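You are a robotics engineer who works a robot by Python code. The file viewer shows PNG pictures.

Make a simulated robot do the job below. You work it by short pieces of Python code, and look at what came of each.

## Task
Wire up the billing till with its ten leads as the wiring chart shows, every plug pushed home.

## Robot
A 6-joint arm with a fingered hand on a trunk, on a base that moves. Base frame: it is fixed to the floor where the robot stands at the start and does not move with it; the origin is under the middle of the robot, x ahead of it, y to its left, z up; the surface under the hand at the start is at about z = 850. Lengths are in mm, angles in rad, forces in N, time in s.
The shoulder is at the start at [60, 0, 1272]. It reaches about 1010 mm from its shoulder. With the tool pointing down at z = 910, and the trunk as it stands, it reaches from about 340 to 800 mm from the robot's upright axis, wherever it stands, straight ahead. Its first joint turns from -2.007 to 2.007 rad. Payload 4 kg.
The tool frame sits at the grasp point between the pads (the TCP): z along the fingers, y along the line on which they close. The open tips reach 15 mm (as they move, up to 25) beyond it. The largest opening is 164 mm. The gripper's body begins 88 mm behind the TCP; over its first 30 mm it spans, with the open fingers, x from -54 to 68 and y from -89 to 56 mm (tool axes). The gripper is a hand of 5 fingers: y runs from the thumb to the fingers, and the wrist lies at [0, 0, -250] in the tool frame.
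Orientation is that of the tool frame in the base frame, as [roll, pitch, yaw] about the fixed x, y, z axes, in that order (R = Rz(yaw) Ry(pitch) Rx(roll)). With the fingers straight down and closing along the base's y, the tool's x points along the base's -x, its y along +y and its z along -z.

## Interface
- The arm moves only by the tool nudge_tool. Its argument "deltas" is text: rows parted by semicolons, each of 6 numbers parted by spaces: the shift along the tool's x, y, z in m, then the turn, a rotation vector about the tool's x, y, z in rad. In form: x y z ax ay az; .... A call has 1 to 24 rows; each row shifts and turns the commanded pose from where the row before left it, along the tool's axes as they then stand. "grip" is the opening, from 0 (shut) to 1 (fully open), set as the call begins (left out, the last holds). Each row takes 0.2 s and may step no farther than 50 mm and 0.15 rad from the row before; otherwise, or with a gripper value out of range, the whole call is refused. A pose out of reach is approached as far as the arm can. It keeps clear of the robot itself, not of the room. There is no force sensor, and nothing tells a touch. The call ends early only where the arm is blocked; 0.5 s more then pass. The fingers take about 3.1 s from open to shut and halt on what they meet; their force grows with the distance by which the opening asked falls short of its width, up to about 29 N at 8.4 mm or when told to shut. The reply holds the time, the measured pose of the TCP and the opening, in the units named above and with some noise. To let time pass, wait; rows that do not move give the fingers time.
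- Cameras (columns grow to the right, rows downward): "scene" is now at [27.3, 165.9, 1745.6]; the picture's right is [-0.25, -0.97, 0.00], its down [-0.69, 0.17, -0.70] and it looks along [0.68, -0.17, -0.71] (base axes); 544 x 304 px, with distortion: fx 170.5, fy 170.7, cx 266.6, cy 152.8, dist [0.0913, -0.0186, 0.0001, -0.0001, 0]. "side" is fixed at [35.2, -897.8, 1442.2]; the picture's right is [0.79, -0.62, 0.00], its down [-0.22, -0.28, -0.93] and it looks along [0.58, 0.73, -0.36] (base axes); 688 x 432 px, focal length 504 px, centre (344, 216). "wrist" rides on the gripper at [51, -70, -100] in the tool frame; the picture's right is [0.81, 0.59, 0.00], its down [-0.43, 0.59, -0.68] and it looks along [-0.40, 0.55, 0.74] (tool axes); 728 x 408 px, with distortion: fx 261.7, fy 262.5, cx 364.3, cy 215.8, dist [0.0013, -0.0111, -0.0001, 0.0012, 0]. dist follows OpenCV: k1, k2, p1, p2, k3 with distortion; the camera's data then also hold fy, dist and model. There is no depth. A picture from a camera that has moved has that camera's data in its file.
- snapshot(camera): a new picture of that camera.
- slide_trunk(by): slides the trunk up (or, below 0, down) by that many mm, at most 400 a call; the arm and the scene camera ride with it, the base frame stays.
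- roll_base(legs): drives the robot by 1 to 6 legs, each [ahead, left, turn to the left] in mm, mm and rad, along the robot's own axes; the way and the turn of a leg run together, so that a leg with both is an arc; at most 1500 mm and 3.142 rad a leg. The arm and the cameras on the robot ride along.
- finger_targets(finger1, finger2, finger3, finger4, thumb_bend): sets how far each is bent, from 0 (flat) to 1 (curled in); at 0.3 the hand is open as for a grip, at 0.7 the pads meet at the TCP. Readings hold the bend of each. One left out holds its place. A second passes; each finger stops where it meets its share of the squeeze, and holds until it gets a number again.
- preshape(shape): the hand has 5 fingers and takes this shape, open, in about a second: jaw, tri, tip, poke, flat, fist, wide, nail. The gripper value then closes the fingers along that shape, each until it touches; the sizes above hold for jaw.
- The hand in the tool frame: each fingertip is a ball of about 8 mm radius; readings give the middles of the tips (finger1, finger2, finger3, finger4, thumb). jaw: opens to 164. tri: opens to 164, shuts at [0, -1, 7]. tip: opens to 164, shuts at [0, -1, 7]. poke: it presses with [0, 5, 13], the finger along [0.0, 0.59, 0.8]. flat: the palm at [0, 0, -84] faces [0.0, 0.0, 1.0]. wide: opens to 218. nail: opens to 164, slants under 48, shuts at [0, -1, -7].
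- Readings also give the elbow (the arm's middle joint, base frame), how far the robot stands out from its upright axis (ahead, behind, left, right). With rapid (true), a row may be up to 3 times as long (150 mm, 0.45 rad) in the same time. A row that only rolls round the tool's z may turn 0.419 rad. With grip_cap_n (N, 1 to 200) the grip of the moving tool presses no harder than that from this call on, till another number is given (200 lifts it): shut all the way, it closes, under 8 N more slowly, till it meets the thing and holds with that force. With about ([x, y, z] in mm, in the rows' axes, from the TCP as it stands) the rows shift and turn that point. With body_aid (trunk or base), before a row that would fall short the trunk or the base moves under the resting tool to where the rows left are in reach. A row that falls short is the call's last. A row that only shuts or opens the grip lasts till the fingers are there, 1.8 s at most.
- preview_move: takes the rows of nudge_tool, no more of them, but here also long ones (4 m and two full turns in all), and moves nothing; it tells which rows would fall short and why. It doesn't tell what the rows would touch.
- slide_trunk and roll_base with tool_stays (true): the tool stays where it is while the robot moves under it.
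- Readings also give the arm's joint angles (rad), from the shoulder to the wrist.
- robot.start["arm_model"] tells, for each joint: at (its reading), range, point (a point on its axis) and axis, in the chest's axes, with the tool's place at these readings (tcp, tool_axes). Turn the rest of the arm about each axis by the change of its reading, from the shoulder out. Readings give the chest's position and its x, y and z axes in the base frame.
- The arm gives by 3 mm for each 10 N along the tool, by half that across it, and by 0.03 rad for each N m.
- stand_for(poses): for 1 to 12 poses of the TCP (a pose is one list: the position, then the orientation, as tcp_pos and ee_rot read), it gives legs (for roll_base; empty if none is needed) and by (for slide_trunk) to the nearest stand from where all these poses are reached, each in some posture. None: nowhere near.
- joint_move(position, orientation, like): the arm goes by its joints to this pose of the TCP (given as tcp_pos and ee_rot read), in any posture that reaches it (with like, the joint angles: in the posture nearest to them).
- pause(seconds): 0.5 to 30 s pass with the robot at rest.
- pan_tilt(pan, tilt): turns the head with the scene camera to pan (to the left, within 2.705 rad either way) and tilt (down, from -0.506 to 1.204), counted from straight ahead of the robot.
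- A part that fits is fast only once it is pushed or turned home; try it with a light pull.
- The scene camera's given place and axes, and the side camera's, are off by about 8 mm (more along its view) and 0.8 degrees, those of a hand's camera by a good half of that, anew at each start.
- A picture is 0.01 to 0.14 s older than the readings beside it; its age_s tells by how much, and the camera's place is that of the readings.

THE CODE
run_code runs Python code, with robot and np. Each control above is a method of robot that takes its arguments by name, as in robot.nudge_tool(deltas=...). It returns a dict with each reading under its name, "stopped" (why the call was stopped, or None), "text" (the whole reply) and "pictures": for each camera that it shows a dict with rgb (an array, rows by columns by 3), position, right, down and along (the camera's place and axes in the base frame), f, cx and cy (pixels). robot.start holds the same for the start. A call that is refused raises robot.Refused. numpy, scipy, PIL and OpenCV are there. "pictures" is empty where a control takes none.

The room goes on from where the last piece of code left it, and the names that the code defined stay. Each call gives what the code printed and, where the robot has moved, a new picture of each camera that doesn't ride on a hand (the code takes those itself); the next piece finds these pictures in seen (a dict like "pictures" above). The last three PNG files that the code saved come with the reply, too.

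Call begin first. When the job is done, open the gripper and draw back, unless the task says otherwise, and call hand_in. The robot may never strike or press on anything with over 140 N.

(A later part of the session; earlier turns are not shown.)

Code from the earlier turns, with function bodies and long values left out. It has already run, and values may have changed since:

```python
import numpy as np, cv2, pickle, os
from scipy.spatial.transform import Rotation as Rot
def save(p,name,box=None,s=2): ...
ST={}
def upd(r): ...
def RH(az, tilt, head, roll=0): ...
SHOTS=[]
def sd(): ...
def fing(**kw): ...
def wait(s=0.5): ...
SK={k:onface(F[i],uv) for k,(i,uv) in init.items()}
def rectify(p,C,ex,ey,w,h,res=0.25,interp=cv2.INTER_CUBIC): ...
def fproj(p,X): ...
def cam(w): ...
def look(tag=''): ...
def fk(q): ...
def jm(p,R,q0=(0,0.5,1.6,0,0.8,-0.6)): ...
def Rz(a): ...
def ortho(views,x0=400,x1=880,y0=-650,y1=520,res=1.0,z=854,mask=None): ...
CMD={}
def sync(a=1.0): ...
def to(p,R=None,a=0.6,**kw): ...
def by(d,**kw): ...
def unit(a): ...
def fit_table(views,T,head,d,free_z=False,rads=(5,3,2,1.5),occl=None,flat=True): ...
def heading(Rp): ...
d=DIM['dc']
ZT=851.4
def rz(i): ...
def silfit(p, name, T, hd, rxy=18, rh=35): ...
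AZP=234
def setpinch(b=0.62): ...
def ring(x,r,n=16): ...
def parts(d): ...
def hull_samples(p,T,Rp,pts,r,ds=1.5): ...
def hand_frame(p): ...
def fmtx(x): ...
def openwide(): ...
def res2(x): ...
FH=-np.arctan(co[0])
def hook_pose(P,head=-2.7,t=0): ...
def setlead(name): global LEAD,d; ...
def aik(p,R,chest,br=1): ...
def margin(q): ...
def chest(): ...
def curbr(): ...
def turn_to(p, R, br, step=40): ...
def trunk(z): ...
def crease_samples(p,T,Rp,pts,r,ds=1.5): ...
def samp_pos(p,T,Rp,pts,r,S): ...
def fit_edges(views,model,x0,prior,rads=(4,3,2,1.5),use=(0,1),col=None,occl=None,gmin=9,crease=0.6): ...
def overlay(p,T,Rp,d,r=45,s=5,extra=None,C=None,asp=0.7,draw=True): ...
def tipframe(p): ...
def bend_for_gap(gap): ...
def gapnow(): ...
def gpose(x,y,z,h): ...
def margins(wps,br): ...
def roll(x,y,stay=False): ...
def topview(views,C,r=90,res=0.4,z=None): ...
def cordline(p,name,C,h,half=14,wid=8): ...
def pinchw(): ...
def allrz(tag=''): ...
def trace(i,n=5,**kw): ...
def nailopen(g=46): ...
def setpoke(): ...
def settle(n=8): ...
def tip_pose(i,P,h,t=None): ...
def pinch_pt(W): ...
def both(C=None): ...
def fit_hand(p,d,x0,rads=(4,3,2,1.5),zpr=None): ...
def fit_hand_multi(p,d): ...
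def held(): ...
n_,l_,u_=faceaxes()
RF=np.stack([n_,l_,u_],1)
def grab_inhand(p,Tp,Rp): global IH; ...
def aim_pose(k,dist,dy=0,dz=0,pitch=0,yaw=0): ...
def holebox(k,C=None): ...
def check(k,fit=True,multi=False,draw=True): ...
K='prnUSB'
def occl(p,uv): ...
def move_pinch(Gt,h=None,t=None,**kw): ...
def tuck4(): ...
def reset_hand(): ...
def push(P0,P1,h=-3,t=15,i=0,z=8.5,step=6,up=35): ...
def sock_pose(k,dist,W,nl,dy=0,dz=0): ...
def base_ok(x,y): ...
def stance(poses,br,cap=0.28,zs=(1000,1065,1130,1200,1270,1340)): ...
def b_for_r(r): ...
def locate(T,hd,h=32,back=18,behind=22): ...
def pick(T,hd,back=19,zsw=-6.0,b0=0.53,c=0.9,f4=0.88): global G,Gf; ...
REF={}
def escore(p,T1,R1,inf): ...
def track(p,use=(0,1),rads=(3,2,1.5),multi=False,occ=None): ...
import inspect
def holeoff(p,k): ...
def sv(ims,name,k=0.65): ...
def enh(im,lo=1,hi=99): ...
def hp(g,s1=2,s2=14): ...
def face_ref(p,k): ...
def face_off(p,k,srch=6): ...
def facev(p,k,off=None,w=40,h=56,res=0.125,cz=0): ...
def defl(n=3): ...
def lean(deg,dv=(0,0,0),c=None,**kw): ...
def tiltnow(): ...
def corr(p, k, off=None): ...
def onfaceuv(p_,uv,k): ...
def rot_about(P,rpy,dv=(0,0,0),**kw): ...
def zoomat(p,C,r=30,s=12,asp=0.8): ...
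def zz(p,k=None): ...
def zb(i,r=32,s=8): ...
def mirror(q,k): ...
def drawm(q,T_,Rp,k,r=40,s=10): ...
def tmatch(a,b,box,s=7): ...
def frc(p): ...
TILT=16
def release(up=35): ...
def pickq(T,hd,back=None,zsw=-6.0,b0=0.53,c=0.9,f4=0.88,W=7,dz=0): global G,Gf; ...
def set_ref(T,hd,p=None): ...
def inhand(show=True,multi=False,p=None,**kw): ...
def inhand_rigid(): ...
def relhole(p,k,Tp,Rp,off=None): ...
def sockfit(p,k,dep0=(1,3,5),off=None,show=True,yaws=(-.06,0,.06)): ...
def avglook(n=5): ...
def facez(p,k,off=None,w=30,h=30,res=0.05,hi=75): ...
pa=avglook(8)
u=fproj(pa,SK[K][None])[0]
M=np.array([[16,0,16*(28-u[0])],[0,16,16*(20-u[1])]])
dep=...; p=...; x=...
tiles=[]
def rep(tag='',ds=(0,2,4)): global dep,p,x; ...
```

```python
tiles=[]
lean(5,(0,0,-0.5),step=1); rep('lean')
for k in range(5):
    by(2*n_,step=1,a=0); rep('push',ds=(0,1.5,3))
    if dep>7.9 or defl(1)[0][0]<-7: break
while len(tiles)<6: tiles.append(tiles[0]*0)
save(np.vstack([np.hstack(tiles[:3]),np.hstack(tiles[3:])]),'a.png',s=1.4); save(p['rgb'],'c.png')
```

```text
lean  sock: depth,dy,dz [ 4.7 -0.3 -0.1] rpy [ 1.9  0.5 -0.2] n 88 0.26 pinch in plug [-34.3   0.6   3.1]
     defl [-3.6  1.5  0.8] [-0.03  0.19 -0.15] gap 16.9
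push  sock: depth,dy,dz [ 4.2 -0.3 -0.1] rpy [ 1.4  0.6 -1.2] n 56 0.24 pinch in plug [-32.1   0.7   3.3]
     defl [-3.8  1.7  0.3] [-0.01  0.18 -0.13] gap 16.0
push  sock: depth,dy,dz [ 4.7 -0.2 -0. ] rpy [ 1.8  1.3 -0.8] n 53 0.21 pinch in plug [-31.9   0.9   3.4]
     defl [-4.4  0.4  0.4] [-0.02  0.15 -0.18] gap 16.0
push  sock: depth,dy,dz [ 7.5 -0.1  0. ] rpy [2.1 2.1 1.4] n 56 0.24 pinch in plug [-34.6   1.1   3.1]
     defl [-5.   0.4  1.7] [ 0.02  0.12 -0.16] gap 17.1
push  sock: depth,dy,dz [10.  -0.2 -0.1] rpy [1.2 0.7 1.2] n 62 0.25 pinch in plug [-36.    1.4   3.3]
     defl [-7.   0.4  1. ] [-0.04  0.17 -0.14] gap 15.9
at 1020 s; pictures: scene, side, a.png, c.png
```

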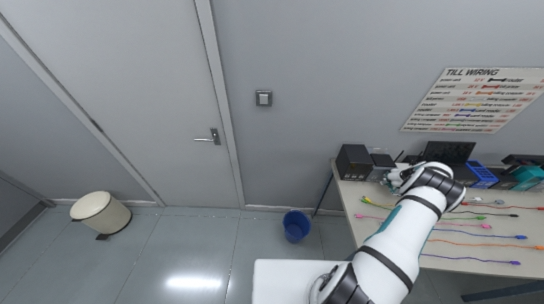

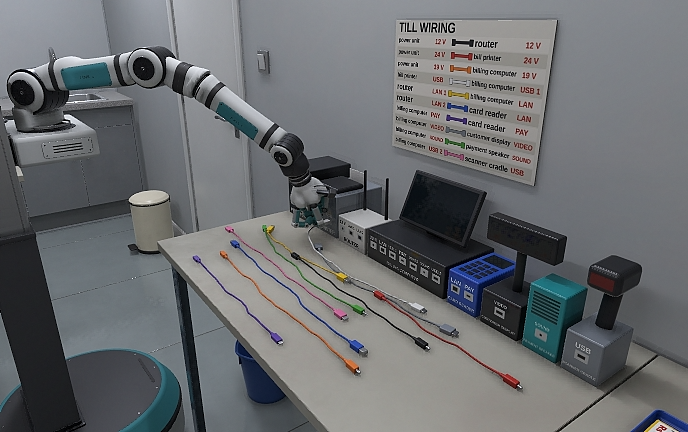

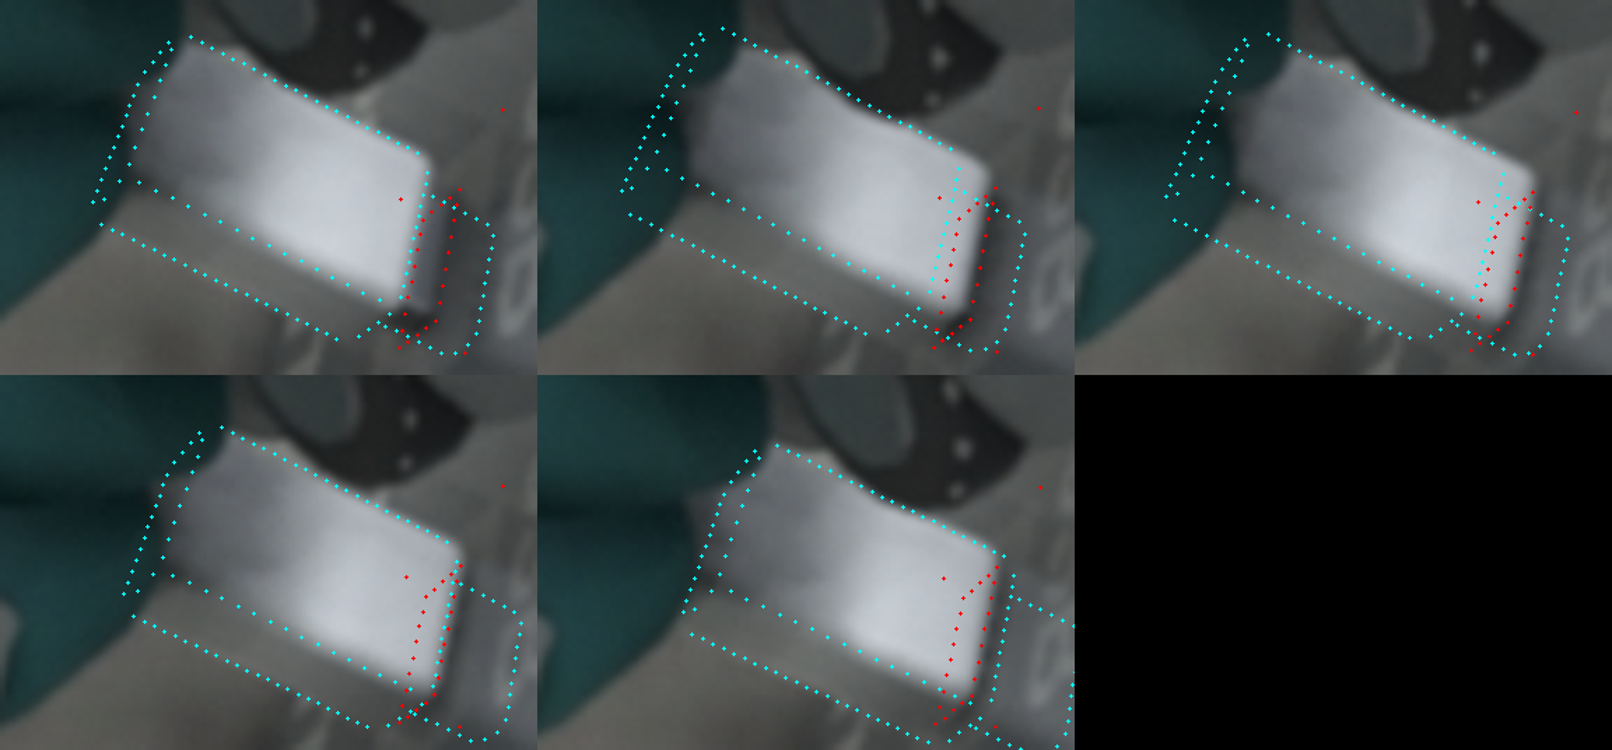

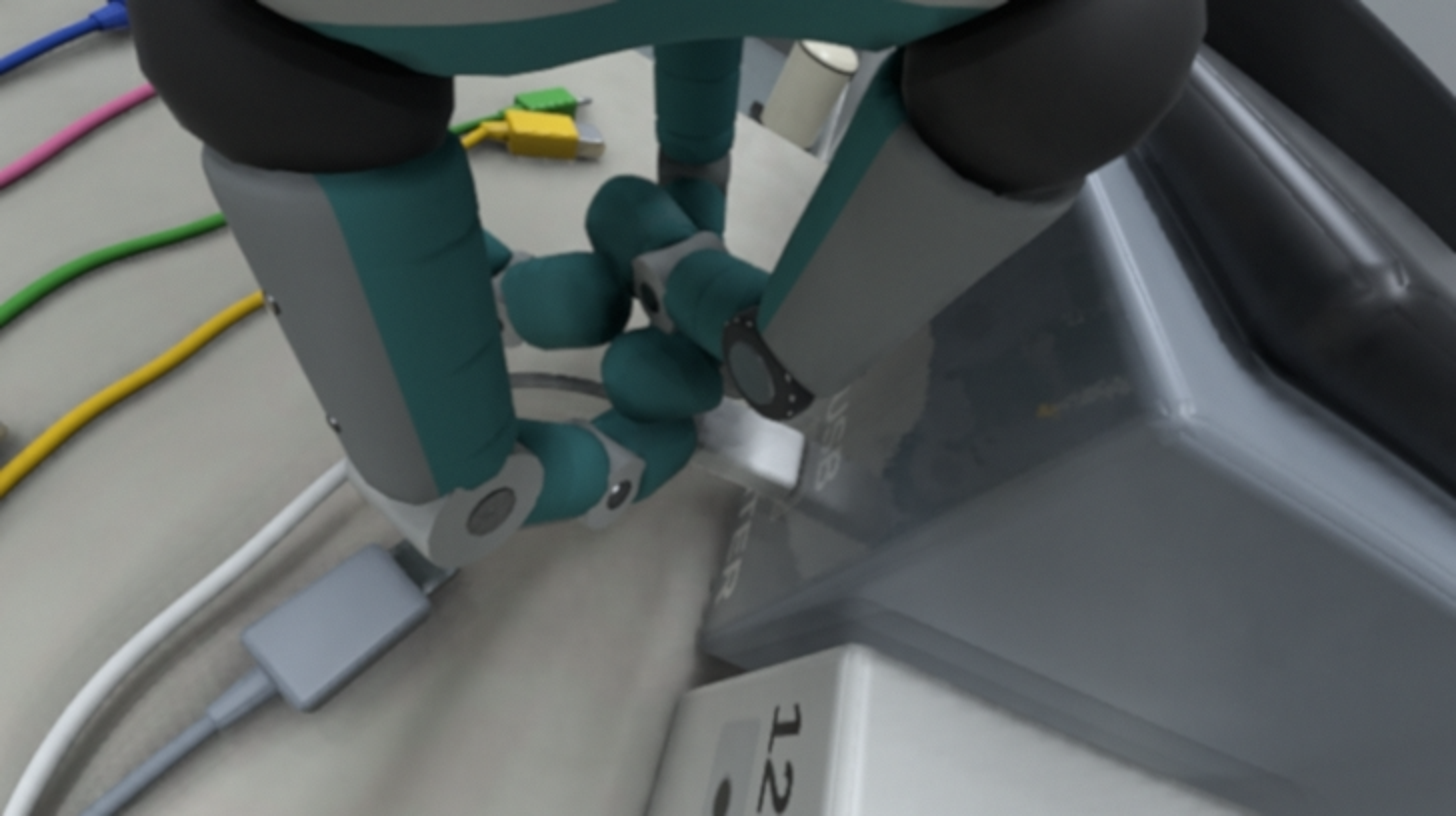

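```python
ims=[zoomat(avglook(3),SK[K]-6*n_,32,8)]
by(-11*n_,step=2,a=0); p=avglook(3); ims.append(zoomat(p,SK[K]-6*n_,32,8)); print(defl(1),frc(p))
fing(finger1=0.62,finger3=0.62); print(ST['fingertips'])
by(-12*n_+14*u_,step=4,a=0.5); p=avglook(3); ims.append(zoomat(p,SK[K]-6*n_,32,8))
save(np.hstack(ims),'a.png',s=1); save(p['rgb'],'c.png')
```

```text
(array([-0.5,  1.6,  0.3]), array([-0.18, -0.09, -0.12])) [-5.6  1.3 -2.2 -1.5]
[[21.3, -6.7, 4.9], [16.3, 21.7, -30.6], [-14.4, 19.2, 6.6], [14.9, 4.3, -21.4], [-0.2, 29.0, -41.2]]
at 1024 s; pictures: scene, side, a.png, c.png
```

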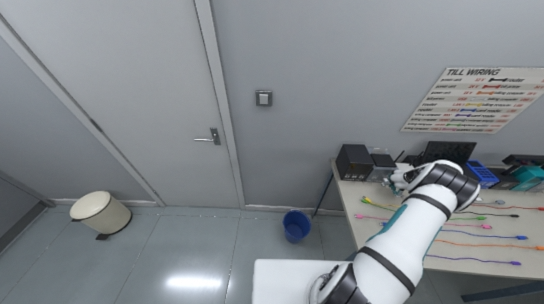

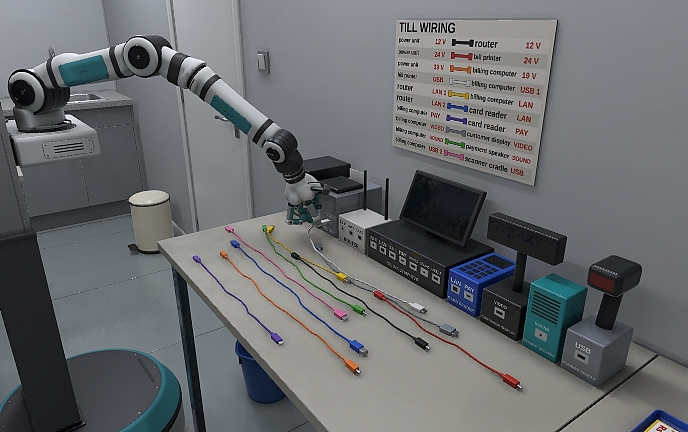

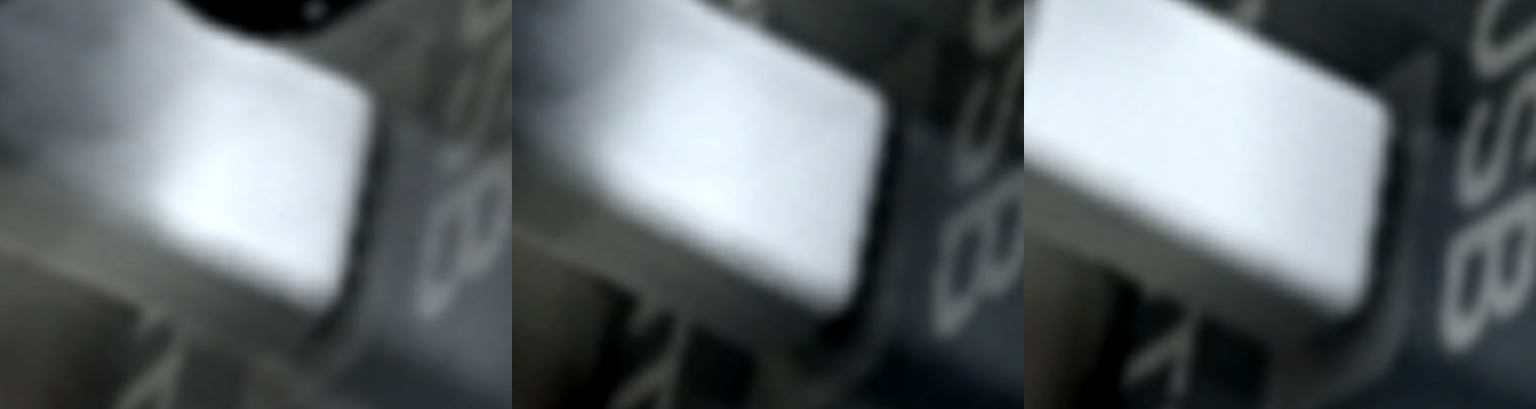

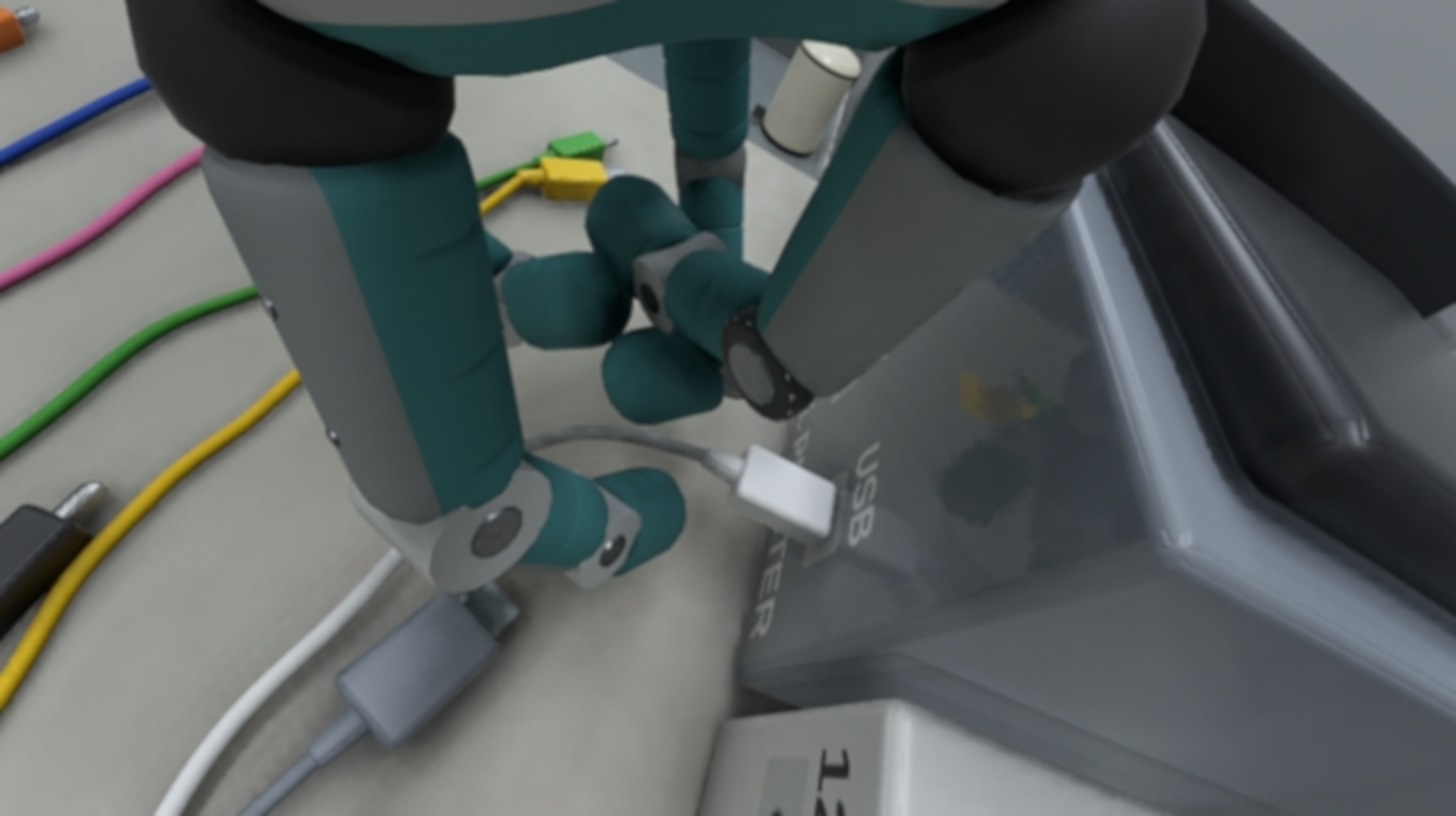

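```python
def sockfit(p,k,dep0=(1,3,5),off=None,show=True,yaws=(-.04,.04),pinch=True,verb=True):
    q=corr(p,k,off); tt=q['tcp']+q['tips']@q['R'].T; Pc=(tt[0]+tt[2])/2; e0=-REF['x'][:3]
    def model(x,p_):
        Rp=RF@Rot.from_euler('xyz',x[3:]).as_matrix(); return SK[k]+RF@x[:3]-Rp@[d['nl'],0,0],Rp,d
    def prior(x):
        T_,Rp,_=model(x,q); e=(Pc-T_)@Rp
        if not pinch: return np.r_[(x[0]-7)/8,x[1:3]/0.15,x[3:]/.02]
        return np.r_[(x[0]-4)/8,x[1:3]/0.3,x[3]/.05,x[4]/.15,x[5]/.15,(e[1]-e0[1])/1.2,(e[2]-e0[2]-0.4)/1.2]
    best=None
    for d0 in dep0:
        for ya in (yaws if pinch else (0,)):
            x,inf=fit_edges([q],model,np.array([d0,0,0,0,0,ya]),prior,rads=(3,2,1.5),occl=occl,use=(0,)); sc=escore(q,*model(x,q)[:2],inf)
            if best is None or sc>best[0]: best=(sc,x,inf)
    sc,x,inf=best; T_,Rp,_=model(x,q)
    if verb: print('  sock: depth,dy,dz',x[:3].round(1),'rpy',np.degrees(x[3:]).round(1),'n',inf['n'],round(inf['rms'],2),'pinch in plug',((Pc-T_)@Rp).round(1) if pinch else '')
    if show: tiles.append(overlay(q,T_,Rp,d,r=48,s=4,C=SK[k]-n_*16,extra=holebox(k),asp=0.7))
    return x
tiles=[]; VP=(CMD['p'].copy(),CMD['R'].copy()); pv=p
x=sockfit(p,K,dep0=(5,7,8.5),pinch=False); print(face_off(p,K))
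by(-15*n_,step=5,a=0); p=avglook(3); x=sockfit(p,K,dep0=(5,7,8.5),pinch=False); print(face_off(p,K))
by(27*n_+6*u_,step=5,a=0); p=avglook(3); x=sockfit(p,K,dep0=(5,7,8.5),pinch=False); print(face_off(p,K))
by(-12*n_-6*u_,step=5,a=0)
save(np.hstack(tiles),'a.png',s=1.5)
```

```text
sock: depth,dy,dz [8.  0.  0.1] rpy [ 1.4  0.2 -0.4] n 121 0.26 pinch in plug 
(array([ 0.  ,  1.  , -1.25]), 0.9)
  sock: depth,dy,dz [8.2 0.  0.1] rpy [ 1.5  0.5 -0.3] n 116 0.26 pinch in plug 
(array([ 0.  ,  1.5 , -0.75]), 0.9)
  sock: depth,dy,dz [8.  0.  0.1] rpy [0.8 1.1 0. ] n 101 0.24 pinch in plug 
(array([ 0.  ,  2.  , -1.75]), 0.77)
at 1028 s; pictures: scene, side, a.png
```

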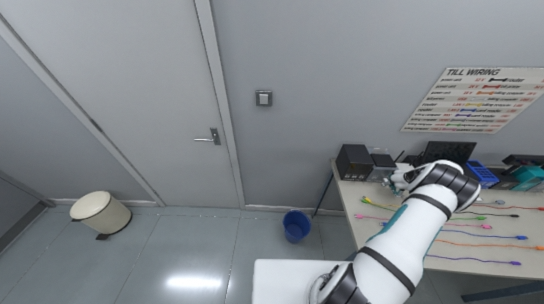

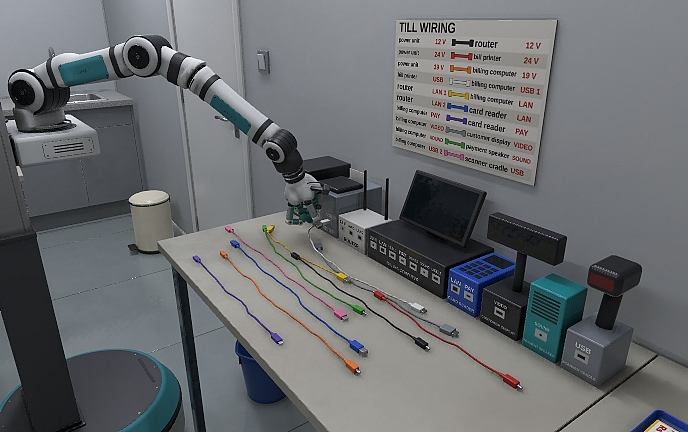

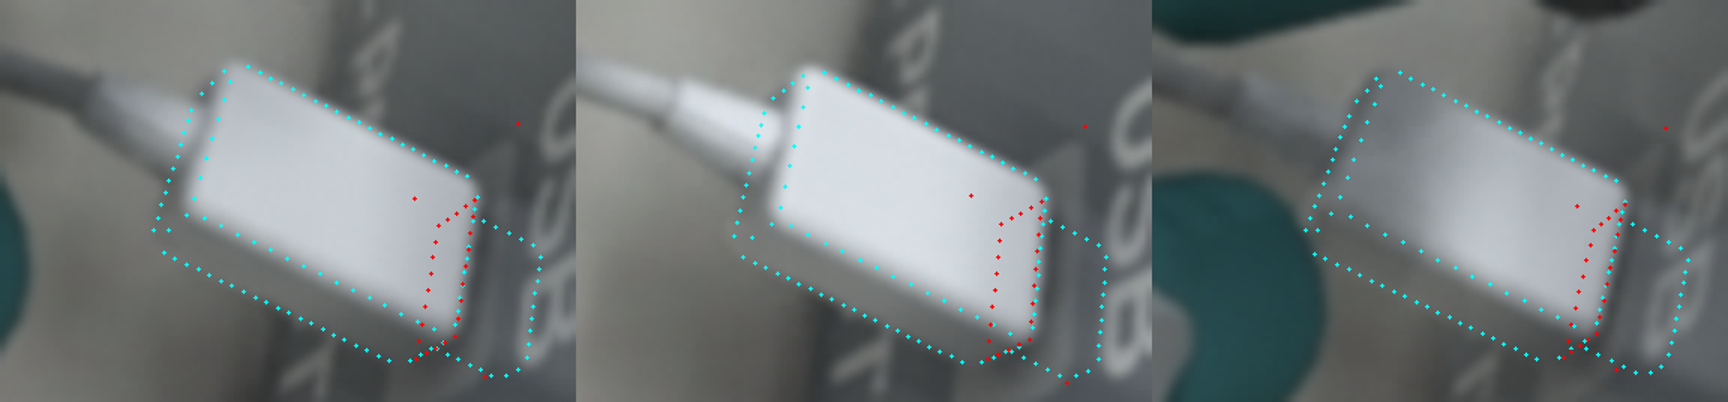

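```python
tiles=[]
c=np.array([1.6,2.3,6.0]); Gt=SK[K]+RF@[-(0.5+d['L']+11),1.2,-0.8+1.0]
to(Gt+[0,0,8]-CMD['R']@c,CMD['R'],step=4,a=0.3); to(Gt-CMD['R']@c,CMD['R'],step=3,a=0)
fing(finger1=0.72,finger3=0.72); wait(.5); print(ST['fingertips'],((pinchw()-SK[K])@RF).round(1),gapnow())
dep=8
for s in (6,4,3,2,2):
    by(s*n_,step=1.5,a=0); p=look(); x=sockfit(p,K,dep0=(8,),pinch=False); e=defl(1); print(s,e,round(gapnow(),1),((pinchw()-SK[K])@RF).round(1))
    if e[0][0]<-9 or gapnow()>22: break
save(np.hstack(tiles),'a.png',s=0.9); save(p['rgb'],'c.png')
```

```text
[[7.4, -4.0, 7.2], [16.3, 21.7, -30.6], [-4.9, 5.8, 6.4], [14.5, 4.3, -22.2], [-0.1, 29.4, -41.3]] [-36.8   1.2   0.9] 15.747063218263907
  sock: depth,dy,dz [8.3 0.1 0.1] rpy [ 1.2 -0.4  0.5] n 118 0.2 pinch in plug 
6 (array([-2.6,  0.3, -0.1]), array([ 0.04,  0.19, -0.05])) 17.0 [-36.9   0.4  -1.2]
  sock: depth,dy,dz [8.3 0.1 0.1] rpy [ 1.2 -0.4  0.7] n 119 0.22 pinch in plug 
4 (array([-4.8, -0.1,  0.7]), array([ 0.08,  0.29, -0.01])) 16.8 [-36.8   0.1  -1. ]
  sock: depth,dy,dz [8.1 0.  0.1] rpy [ 0.9 -0.3  1. ] n 119 0.21 pinch in plug 
3 (array([-6.9,  0.1,  0.5]), array([ 0.1 ,  0.4 , -0.19])) 16.4 [-36.5   0.6  -1.9]
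  sock: depth,dy,dz [8.2 0.  0.1] rpy [ 0.6 -0.1  1. ] n 106 0.23 pinch in plug 
2 (array([-6.3, -1. ,  1. ]), array([ 0.12,  0.37, -0.13])) 18.1 [-33.    0.3  -1.5]
  sock: depth,dy,dz [8.5 0.1 0.1] rpy [0.7 0.4 0.1] n 102 0.22 pinch in plug 
2 (array([-7.9, -0.3,  0.5]), array([ 0.17,  0.43, -0.04])) 17.4 [-32.4   0.6  -1.8]
at 1035 s; pictures: scene, side, a.png, c.png
```

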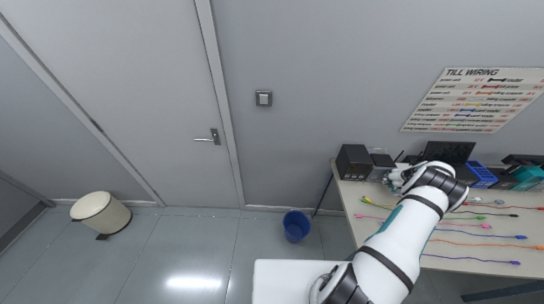

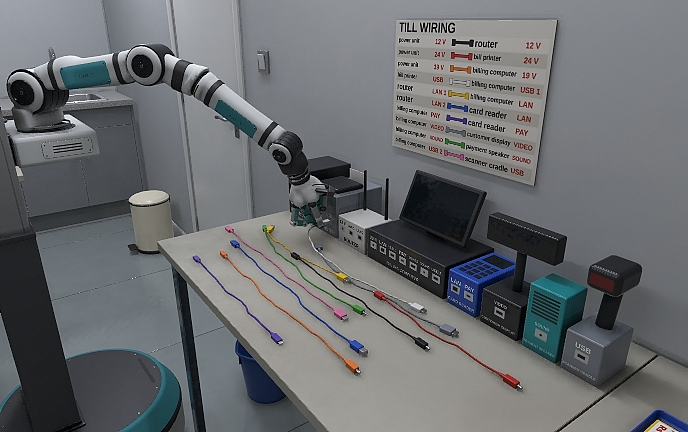

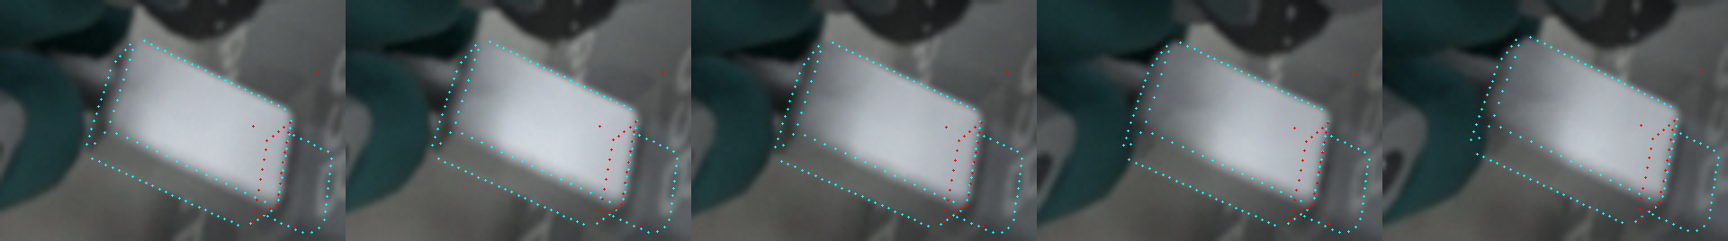

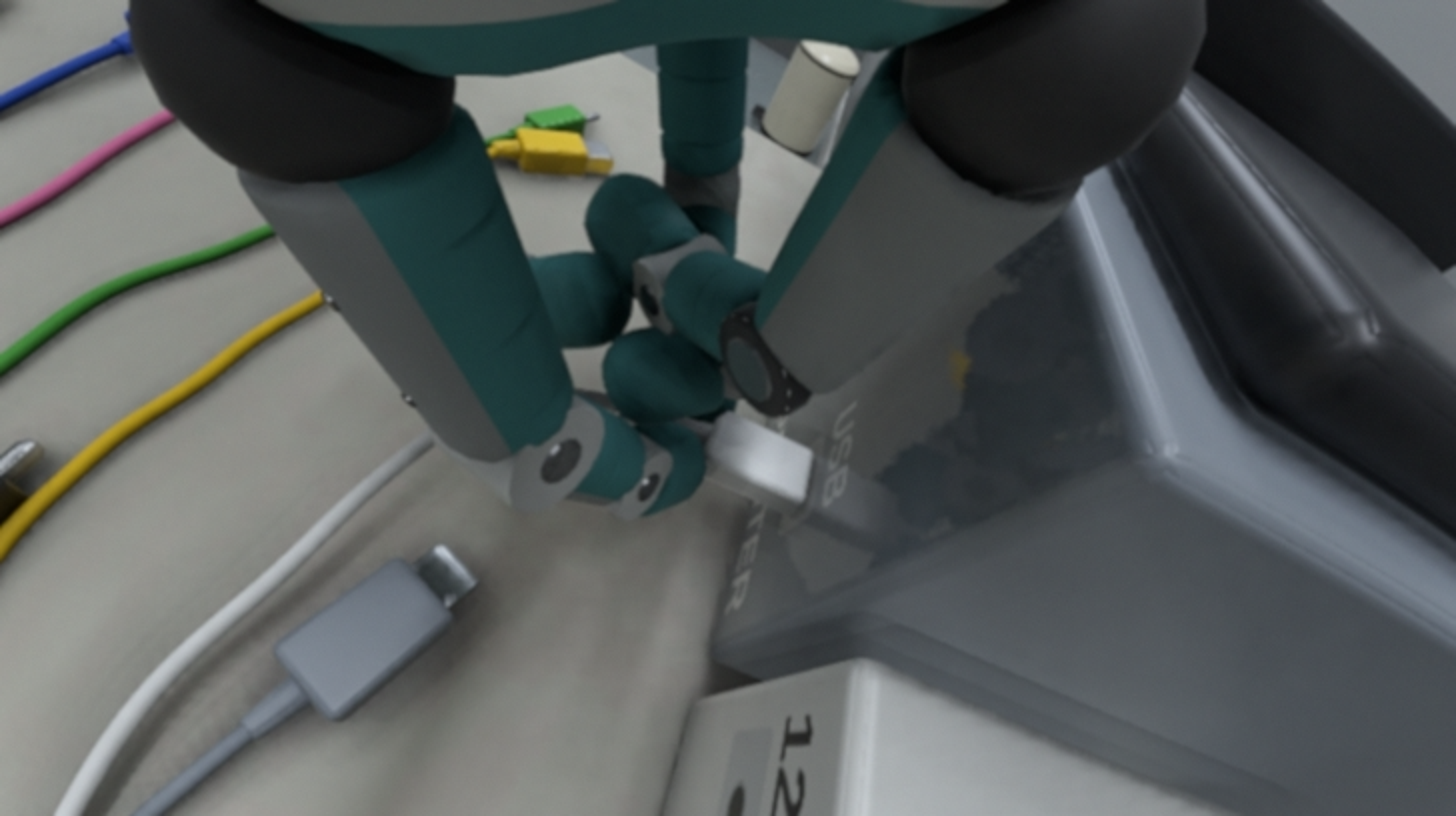

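```python
tiles=[]
by(-13*n_,step=2,a=0); print(defl(1)); by(-5*n_,step=1.5,a=0); p=look(); x=sockfit(p,K,dep0=(8,6),pinch=False); print(defl(1),gapnow())
fing(finger1=0.62,finger3=0.62); to(VP[0],VP[1],step=4,a=0.5); p=avglook(3); x=sockfit(p,K,dep0=(8,6),pinch=False)
by(-40*n_+40*u_,step=10,a=0.7); reset_hand()
DONE={'prnUSB':('white',round(x[0],1))}
save(np.hstack(tiles),'a.png',s=1.2)
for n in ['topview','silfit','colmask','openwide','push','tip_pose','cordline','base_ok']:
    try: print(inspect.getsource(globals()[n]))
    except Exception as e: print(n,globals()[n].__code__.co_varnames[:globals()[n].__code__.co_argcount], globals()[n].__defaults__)
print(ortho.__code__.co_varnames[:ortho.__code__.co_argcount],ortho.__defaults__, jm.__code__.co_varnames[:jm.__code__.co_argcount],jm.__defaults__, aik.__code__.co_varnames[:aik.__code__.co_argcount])
```

```text
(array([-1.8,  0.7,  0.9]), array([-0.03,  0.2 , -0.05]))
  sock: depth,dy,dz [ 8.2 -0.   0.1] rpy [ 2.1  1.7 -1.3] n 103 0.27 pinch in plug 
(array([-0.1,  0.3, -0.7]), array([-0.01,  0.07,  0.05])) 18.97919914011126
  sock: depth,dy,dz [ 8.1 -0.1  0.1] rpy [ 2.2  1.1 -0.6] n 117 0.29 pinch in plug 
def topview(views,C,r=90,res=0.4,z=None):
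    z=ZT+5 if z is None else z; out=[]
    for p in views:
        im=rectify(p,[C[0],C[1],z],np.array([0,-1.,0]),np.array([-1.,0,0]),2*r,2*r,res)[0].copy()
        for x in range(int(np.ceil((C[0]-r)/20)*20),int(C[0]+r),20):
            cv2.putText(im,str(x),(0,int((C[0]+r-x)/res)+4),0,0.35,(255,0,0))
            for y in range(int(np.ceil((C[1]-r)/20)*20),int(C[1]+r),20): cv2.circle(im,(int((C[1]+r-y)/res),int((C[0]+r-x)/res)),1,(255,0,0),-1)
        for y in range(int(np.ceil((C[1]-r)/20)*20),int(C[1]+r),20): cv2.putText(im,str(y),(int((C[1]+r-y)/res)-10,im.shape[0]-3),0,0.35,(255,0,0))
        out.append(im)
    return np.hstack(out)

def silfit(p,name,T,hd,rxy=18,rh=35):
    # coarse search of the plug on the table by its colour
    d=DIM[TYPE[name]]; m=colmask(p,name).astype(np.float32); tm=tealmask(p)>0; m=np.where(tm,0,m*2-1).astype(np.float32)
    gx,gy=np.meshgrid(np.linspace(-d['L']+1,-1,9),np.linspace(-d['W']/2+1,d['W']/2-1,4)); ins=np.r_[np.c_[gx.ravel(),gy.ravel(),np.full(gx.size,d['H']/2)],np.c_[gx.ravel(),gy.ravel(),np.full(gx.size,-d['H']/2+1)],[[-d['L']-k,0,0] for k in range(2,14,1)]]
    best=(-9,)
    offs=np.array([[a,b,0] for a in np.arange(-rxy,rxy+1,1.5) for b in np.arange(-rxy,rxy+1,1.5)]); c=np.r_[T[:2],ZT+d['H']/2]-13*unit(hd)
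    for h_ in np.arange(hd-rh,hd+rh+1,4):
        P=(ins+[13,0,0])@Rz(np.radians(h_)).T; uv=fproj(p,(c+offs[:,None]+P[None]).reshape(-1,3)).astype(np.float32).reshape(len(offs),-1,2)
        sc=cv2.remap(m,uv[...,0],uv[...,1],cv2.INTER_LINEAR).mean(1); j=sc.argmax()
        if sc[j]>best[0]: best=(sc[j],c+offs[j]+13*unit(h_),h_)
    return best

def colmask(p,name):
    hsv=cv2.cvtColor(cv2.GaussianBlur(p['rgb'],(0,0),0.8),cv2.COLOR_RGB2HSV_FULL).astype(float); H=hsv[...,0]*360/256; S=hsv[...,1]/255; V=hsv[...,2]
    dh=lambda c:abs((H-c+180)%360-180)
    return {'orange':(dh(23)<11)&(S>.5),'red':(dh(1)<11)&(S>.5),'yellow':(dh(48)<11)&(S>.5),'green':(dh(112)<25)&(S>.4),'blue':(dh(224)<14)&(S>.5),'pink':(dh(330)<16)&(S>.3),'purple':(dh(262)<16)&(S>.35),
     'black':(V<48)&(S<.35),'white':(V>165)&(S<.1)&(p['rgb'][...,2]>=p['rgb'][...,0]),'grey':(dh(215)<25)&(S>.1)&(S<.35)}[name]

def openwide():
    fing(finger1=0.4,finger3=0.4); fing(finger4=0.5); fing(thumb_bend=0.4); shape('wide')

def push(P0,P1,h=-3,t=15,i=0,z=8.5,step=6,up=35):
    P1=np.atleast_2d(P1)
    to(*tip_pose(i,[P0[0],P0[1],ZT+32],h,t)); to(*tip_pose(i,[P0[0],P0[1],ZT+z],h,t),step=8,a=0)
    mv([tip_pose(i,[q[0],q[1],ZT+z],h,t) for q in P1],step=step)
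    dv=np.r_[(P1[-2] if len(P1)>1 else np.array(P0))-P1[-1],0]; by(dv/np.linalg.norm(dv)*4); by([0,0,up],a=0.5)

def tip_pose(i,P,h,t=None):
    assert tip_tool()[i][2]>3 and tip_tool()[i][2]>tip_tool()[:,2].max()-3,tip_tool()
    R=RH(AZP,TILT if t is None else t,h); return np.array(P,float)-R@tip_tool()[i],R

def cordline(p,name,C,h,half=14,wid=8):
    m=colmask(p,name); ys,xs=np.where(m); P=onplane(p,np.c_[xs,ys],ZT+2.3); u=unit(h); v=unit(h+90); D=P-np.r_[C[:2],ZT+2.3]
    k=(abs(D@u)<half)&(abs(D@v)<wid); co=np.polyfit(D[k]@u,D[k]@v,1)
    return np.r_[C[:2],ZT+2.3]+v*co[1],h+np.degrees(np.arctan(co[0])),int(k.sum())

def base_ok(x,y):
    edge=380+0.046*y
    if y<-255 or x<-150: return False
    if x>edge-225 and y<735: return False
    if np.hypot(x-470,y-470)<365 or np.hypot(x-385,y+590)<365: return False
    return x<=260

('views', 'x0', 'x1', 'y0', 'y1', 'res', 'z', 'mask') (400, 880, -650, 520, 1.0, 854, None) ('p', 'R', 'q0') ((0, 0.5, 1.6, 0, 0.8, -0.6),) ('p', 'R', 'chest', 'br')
at 1048 s; pictures: scene, side, a.png
```

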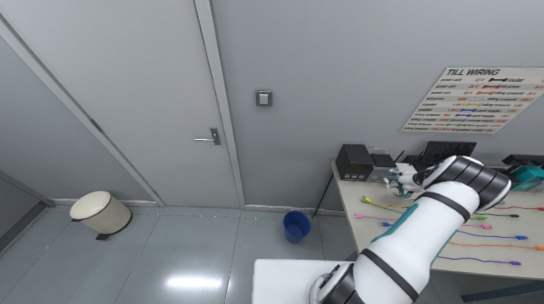

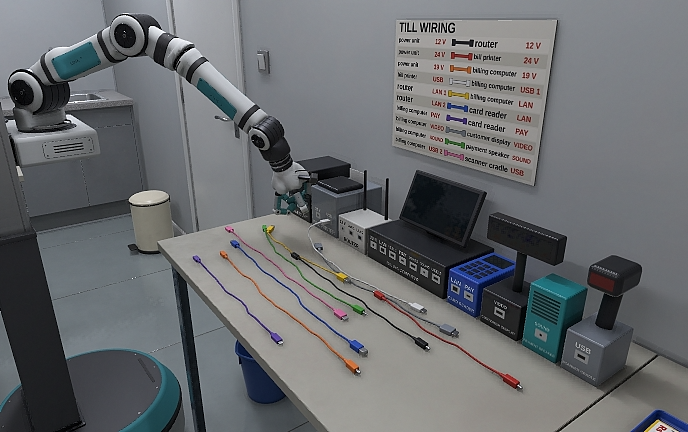

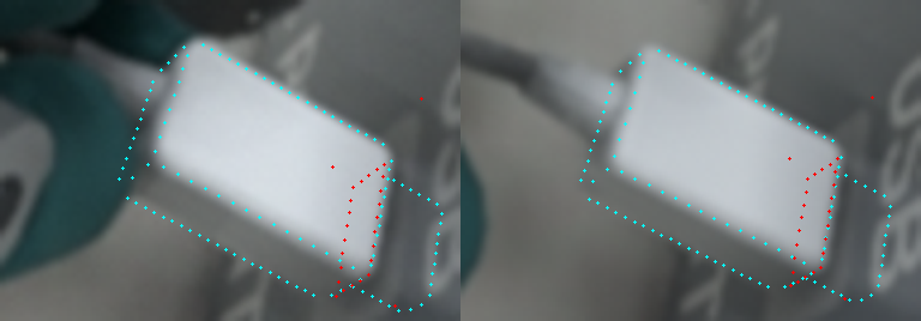

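```python
s=sd(); print(type(s), s.keys() if hasattr(s,'keys') else None)
def tableview(s=None,res=1.0,x0=420,x1=880,y0=-640,y1=500):
    s=sd() if s is None else s
    im=rectify(s,[(x0+x1)/2,(y0+y1)/2,ZT+3],np.array([0,-1.,0]),np.array([-1.,0,0]),y1-y0,x1-x0,res)[0].copy()
    for x in range(int(np.ceil(x0/50)*50),x1,50):
        cv2.putText(im,str(x),(0,int((x1-x)/res)+4),0,0.4,(255,0,0))
        for y in range(int(np.ceil(y0/50)*50),y1,50): cv2.circle(im,(int((y1-y)/res),int((x1-x)/res)),1,(255,0,0),-1)
    for y in range(int(np.ceil(y0/100)*100),y1,100): cv2.putText(im,str(y),(int((y1-y)/res)-14,im.shape[0]-3),0,0.4,(255,0,0))
    for k,v in SK.items(): cv2.circle(im,(int((y1-v[1])/res),int((x1-v[0])/res)),3,(0,255,0) if k in DONE else (255,255,0),-1)
    return im
save(tableview(res=0.75),'a.png',s=1)
```

```text
<class 'dict'> dict_keys(['position', 'right', 'down', 'along', 'f', 'cx', 'cy', 'age_s', 'rgb'])
at 1048 s; pictures: a.png
```

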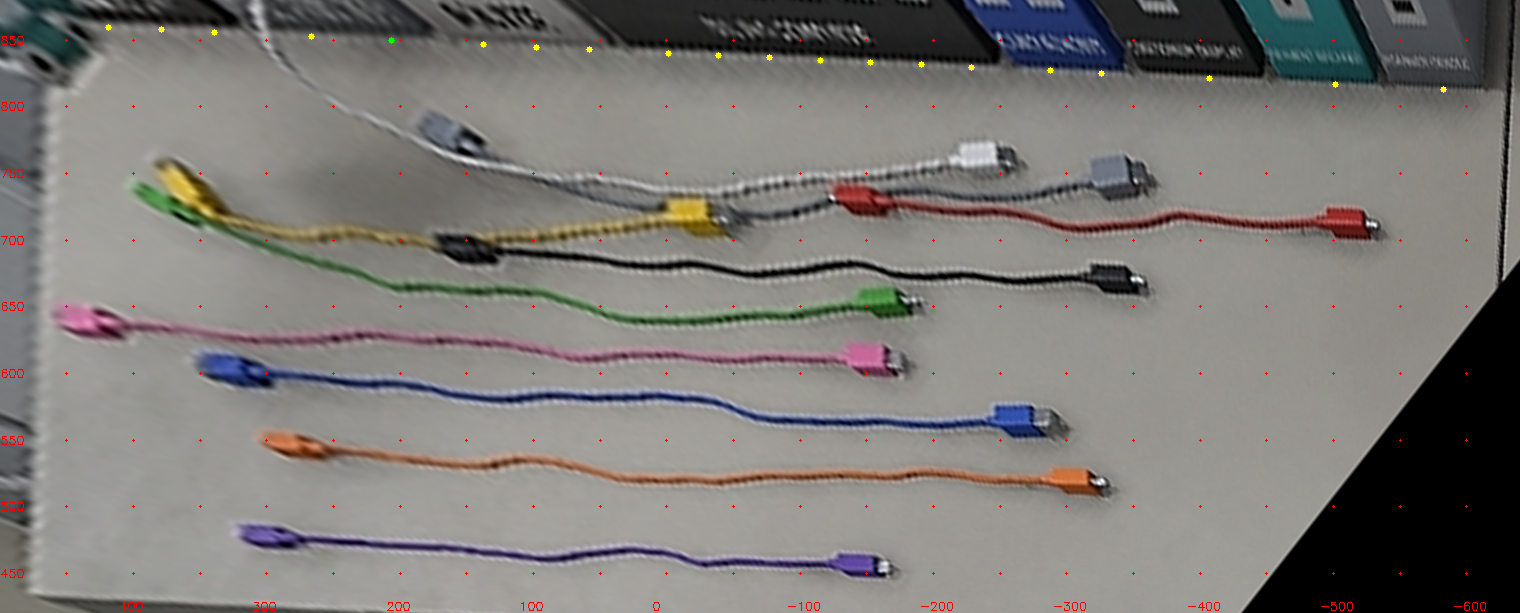

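```python
def qpose(G,h,t=None,c=(1.6,2.3,6.0)):
    R=RH(AZP,TILT if t is None else t,h); return np.array(G,float)-R@np.array(c),R
def plan(T,hd,k,br,extra=(),t=(17,25)):
    G=np.r_[T[:2],ZT+8]-36*unit(hd); F=np.degrees(FH)
    ps=[qpose(G,hd,16),qpose(G+[0,0,40]-22*unit(hd),hd,16)]+list(extra)
    if k is not None: ps+=[qpose(SK[k]+RF@[-95,0,8],F,t[0]),qpose(SK[k]+RF@[-40,0,0],F,t[0]),qpose(SK[k]+RF@[-25,0,0],F,t[1])]
    return stance(ps,br),ps
print(plan([760,-255],-90,'cmpU1',1)[0])
for k in SK:
    F=np.degrees(FH); ps=[qpose(SK[k]+RF@[-95,0,8],F,17),qpose(SK[k]+RF@[-40,0,0],F,17),qpose(SK[k]+RF@[-25,0,0],F,25)]
    if k in ('pwr12','prn24','cmpVID','crdPAY','dspVID','spkSND','scnUSB'): print(k,stance(ps,1),stance(ps,2))
```

```text
(0.28, 40, 25, 1130)
pwr12 (0.29, 40, 200, 1269.0) (0.3, 260, 875, 1269.0)
prn24 (0.28, 20, 75, 1269.0) (0.29, 240, 775, 1269.0)
cmpVID (0.31, -20, -50, 1200) (0.17, 160, 275, 1340)
crdPAY (0.29, -20, -225, 1200) (0.17, 160, 175, 1269.0)
dspVID (0.24, -40, -250, 1065) (0.14, 160, 125, 1269.0)
spkSND (0.08, -40, -250, 1065) (0.14, 140, 0, 1269.0)
scnUSB (-0.02, -20, -250, 1000) (0.15, 140, -75, 1269.0)
at 1048 s; pictures: none, as the robot has not moved
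```

```python
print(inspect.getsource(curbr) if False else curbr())
def drive(x,y):
    bx,by_,bh=ST['robot x, y, heading']; pts=[]
    if abs(y-by_)>30:
        xm=min(bx,x,110); 
        if bx-xm>10: pts.append((xm,by_))
        pts.append((xm,y))
    if not pts or abs(pts[-1][0]-x)>10: pts.append((x,y))
    for q_ in pts:
        bx,by_,bh=ST['robot x, y, heading']; dv=Rz(-bh)@np.array([q_[0]-bx,q_[1]-by_,0])
        r=upd(robot.roll_base(legs=[[float(dv[0]),float(dv[1]),float(-bh)]])); m=[l for l in r['text'].split('\n') if ':' not in l]
        if m or r['stopped']: print('ROLL',m,r['stopped'])
    wait(0.5); sync(); print('base',ST['robot x, y, heading'])
def restance(x,y,z,br,h):
    # hand up and in front of the robot, then drive, then set the trunk
    P=CMD['p'].copy()
    if P[2]<1010: to([min(P[0],760),P[1],1030],CMD['R'],step=25,a=0.7)
    bx,by_,_=ST['robot x, y, heading']; cz=chest()[2]
    turn_to(np.array([min(bx+540,690),by_,1060.]),RH(AZP,14,h),br)
    if abs(z-cz)>8: trunk(z)
    if np.hypot(x-bx,y-by_)>10: drive(x,y)
    print(ST['tcp_pos'],ST['joint angles'])
to([700,330,1040],CMD['R'],step=25,a=0.7)
turn_to(np.array([690,620,1060.]),RH(AZP,14,70),2); print(ST['joint angles'])
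restance(40,25,1130,1,-70)
```

```text
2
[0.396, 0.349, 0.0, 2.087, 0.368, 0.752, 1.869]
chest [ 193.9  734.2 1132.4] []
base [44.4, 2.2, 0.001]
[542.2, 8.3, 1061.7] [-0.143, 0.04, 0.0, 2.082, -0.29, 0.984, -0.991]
at 1071 s; pictures: scene, side
```

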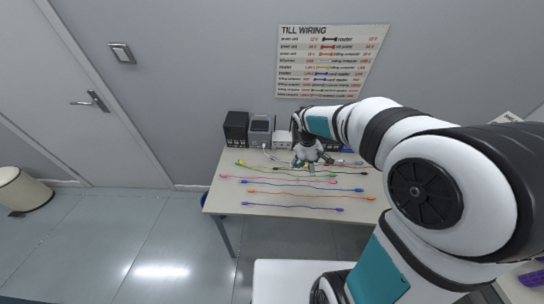

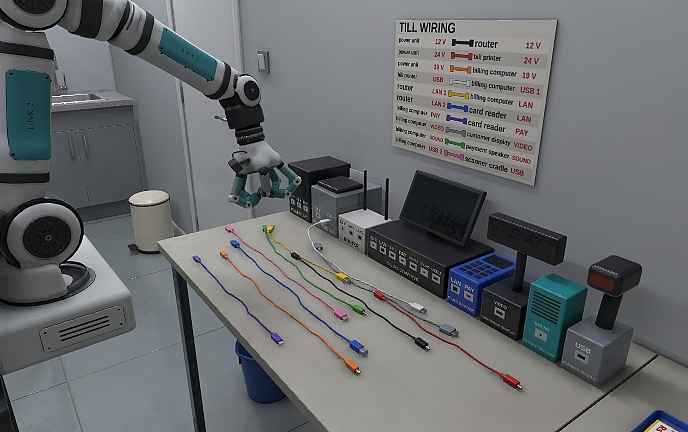

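```python
def setup_up(b=0.645):
    fing(finger1=0.53,finger3=0.53,finger4=0.88); wait(1.0); fing(finger1=b,finger3=b,finger4=0.88); wait(1.0)
    if rz(3)[0]>-11: tuck4()
    print('tips',rz(0),rz(2),'f4',rz(3),round(gapnow(),1))
setup_up()
def locq(T,hd,name=None,h=30,behind=14,coarse=True,rxy=18,rh=25):
    G=np.r_[T[:2],ZT+8+h]-(36+behind)*unit(hd)
    P,R=qpose(G,hd,16)
    if np.linalg.norm(CMD['p'][:2]-P[:2])>60 or Rot.from_matrix(CMD['R'].T@R).magnitude()>0.5:
        if CMD['p'][2]<935: by([0,0,940-CMD['p'][2]],step=15)
        turn_to(np.r_[P[:2],max(P[2]+50,950)],R,curbr())
    to(P,R,step=15,a=0.7); p=look(); T=np.r_[T[:2],ZT+d['H']/2]
    if coarse: sc,T,hd=silfit(p,name or LEAD,T,hd,rxy=rxy,rh=rh); print('sil',round(float(sc),2),T.round(1),hd)
    best=None
    for da in (-3,0,3):
        for dl in (-2,0,2):
            T1,R1,inf=fit_table([p],T+da*unit(hd)+dl*unit(hd+90),hd,d,occl=occl); sc=escore(p,T1,R1,inf)
            if best is None or sc>best[0]: best=(sc,T1,R1,inf)
    _,T,Rp,inf=best; print('fit',T.round(1),round(heading(Rp),1),inf['n'],round(inf['rms'],2)); tiles.append(overlay(p,T,Rp,d,r=40,s=4)); return T,heading(Rp),p
tiles=[]; TILT=16
T,hd,p=locq(np.array([758,-257.]),-90,h=45)
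save(np.hstack(tiles),'a.png',s=1.2); save(p['rgb'],'c.png'); save(topview([p],T-30*unit(hd),r=70),'b.png',s=1.5)
```

```text
tips (21.4, -0.1, 6.9) (20.6, 0.3, 5.8) f4 (-15.5, -0.5, -21.0) 40.0
sil -0.51 [ 754.5 -270.3  856.2] -79
fit [ 755.9 -267.   856.2] -85.6 89 0.28
at 1080 s; pictures: scene, side, a.png, c.png, b.png
```

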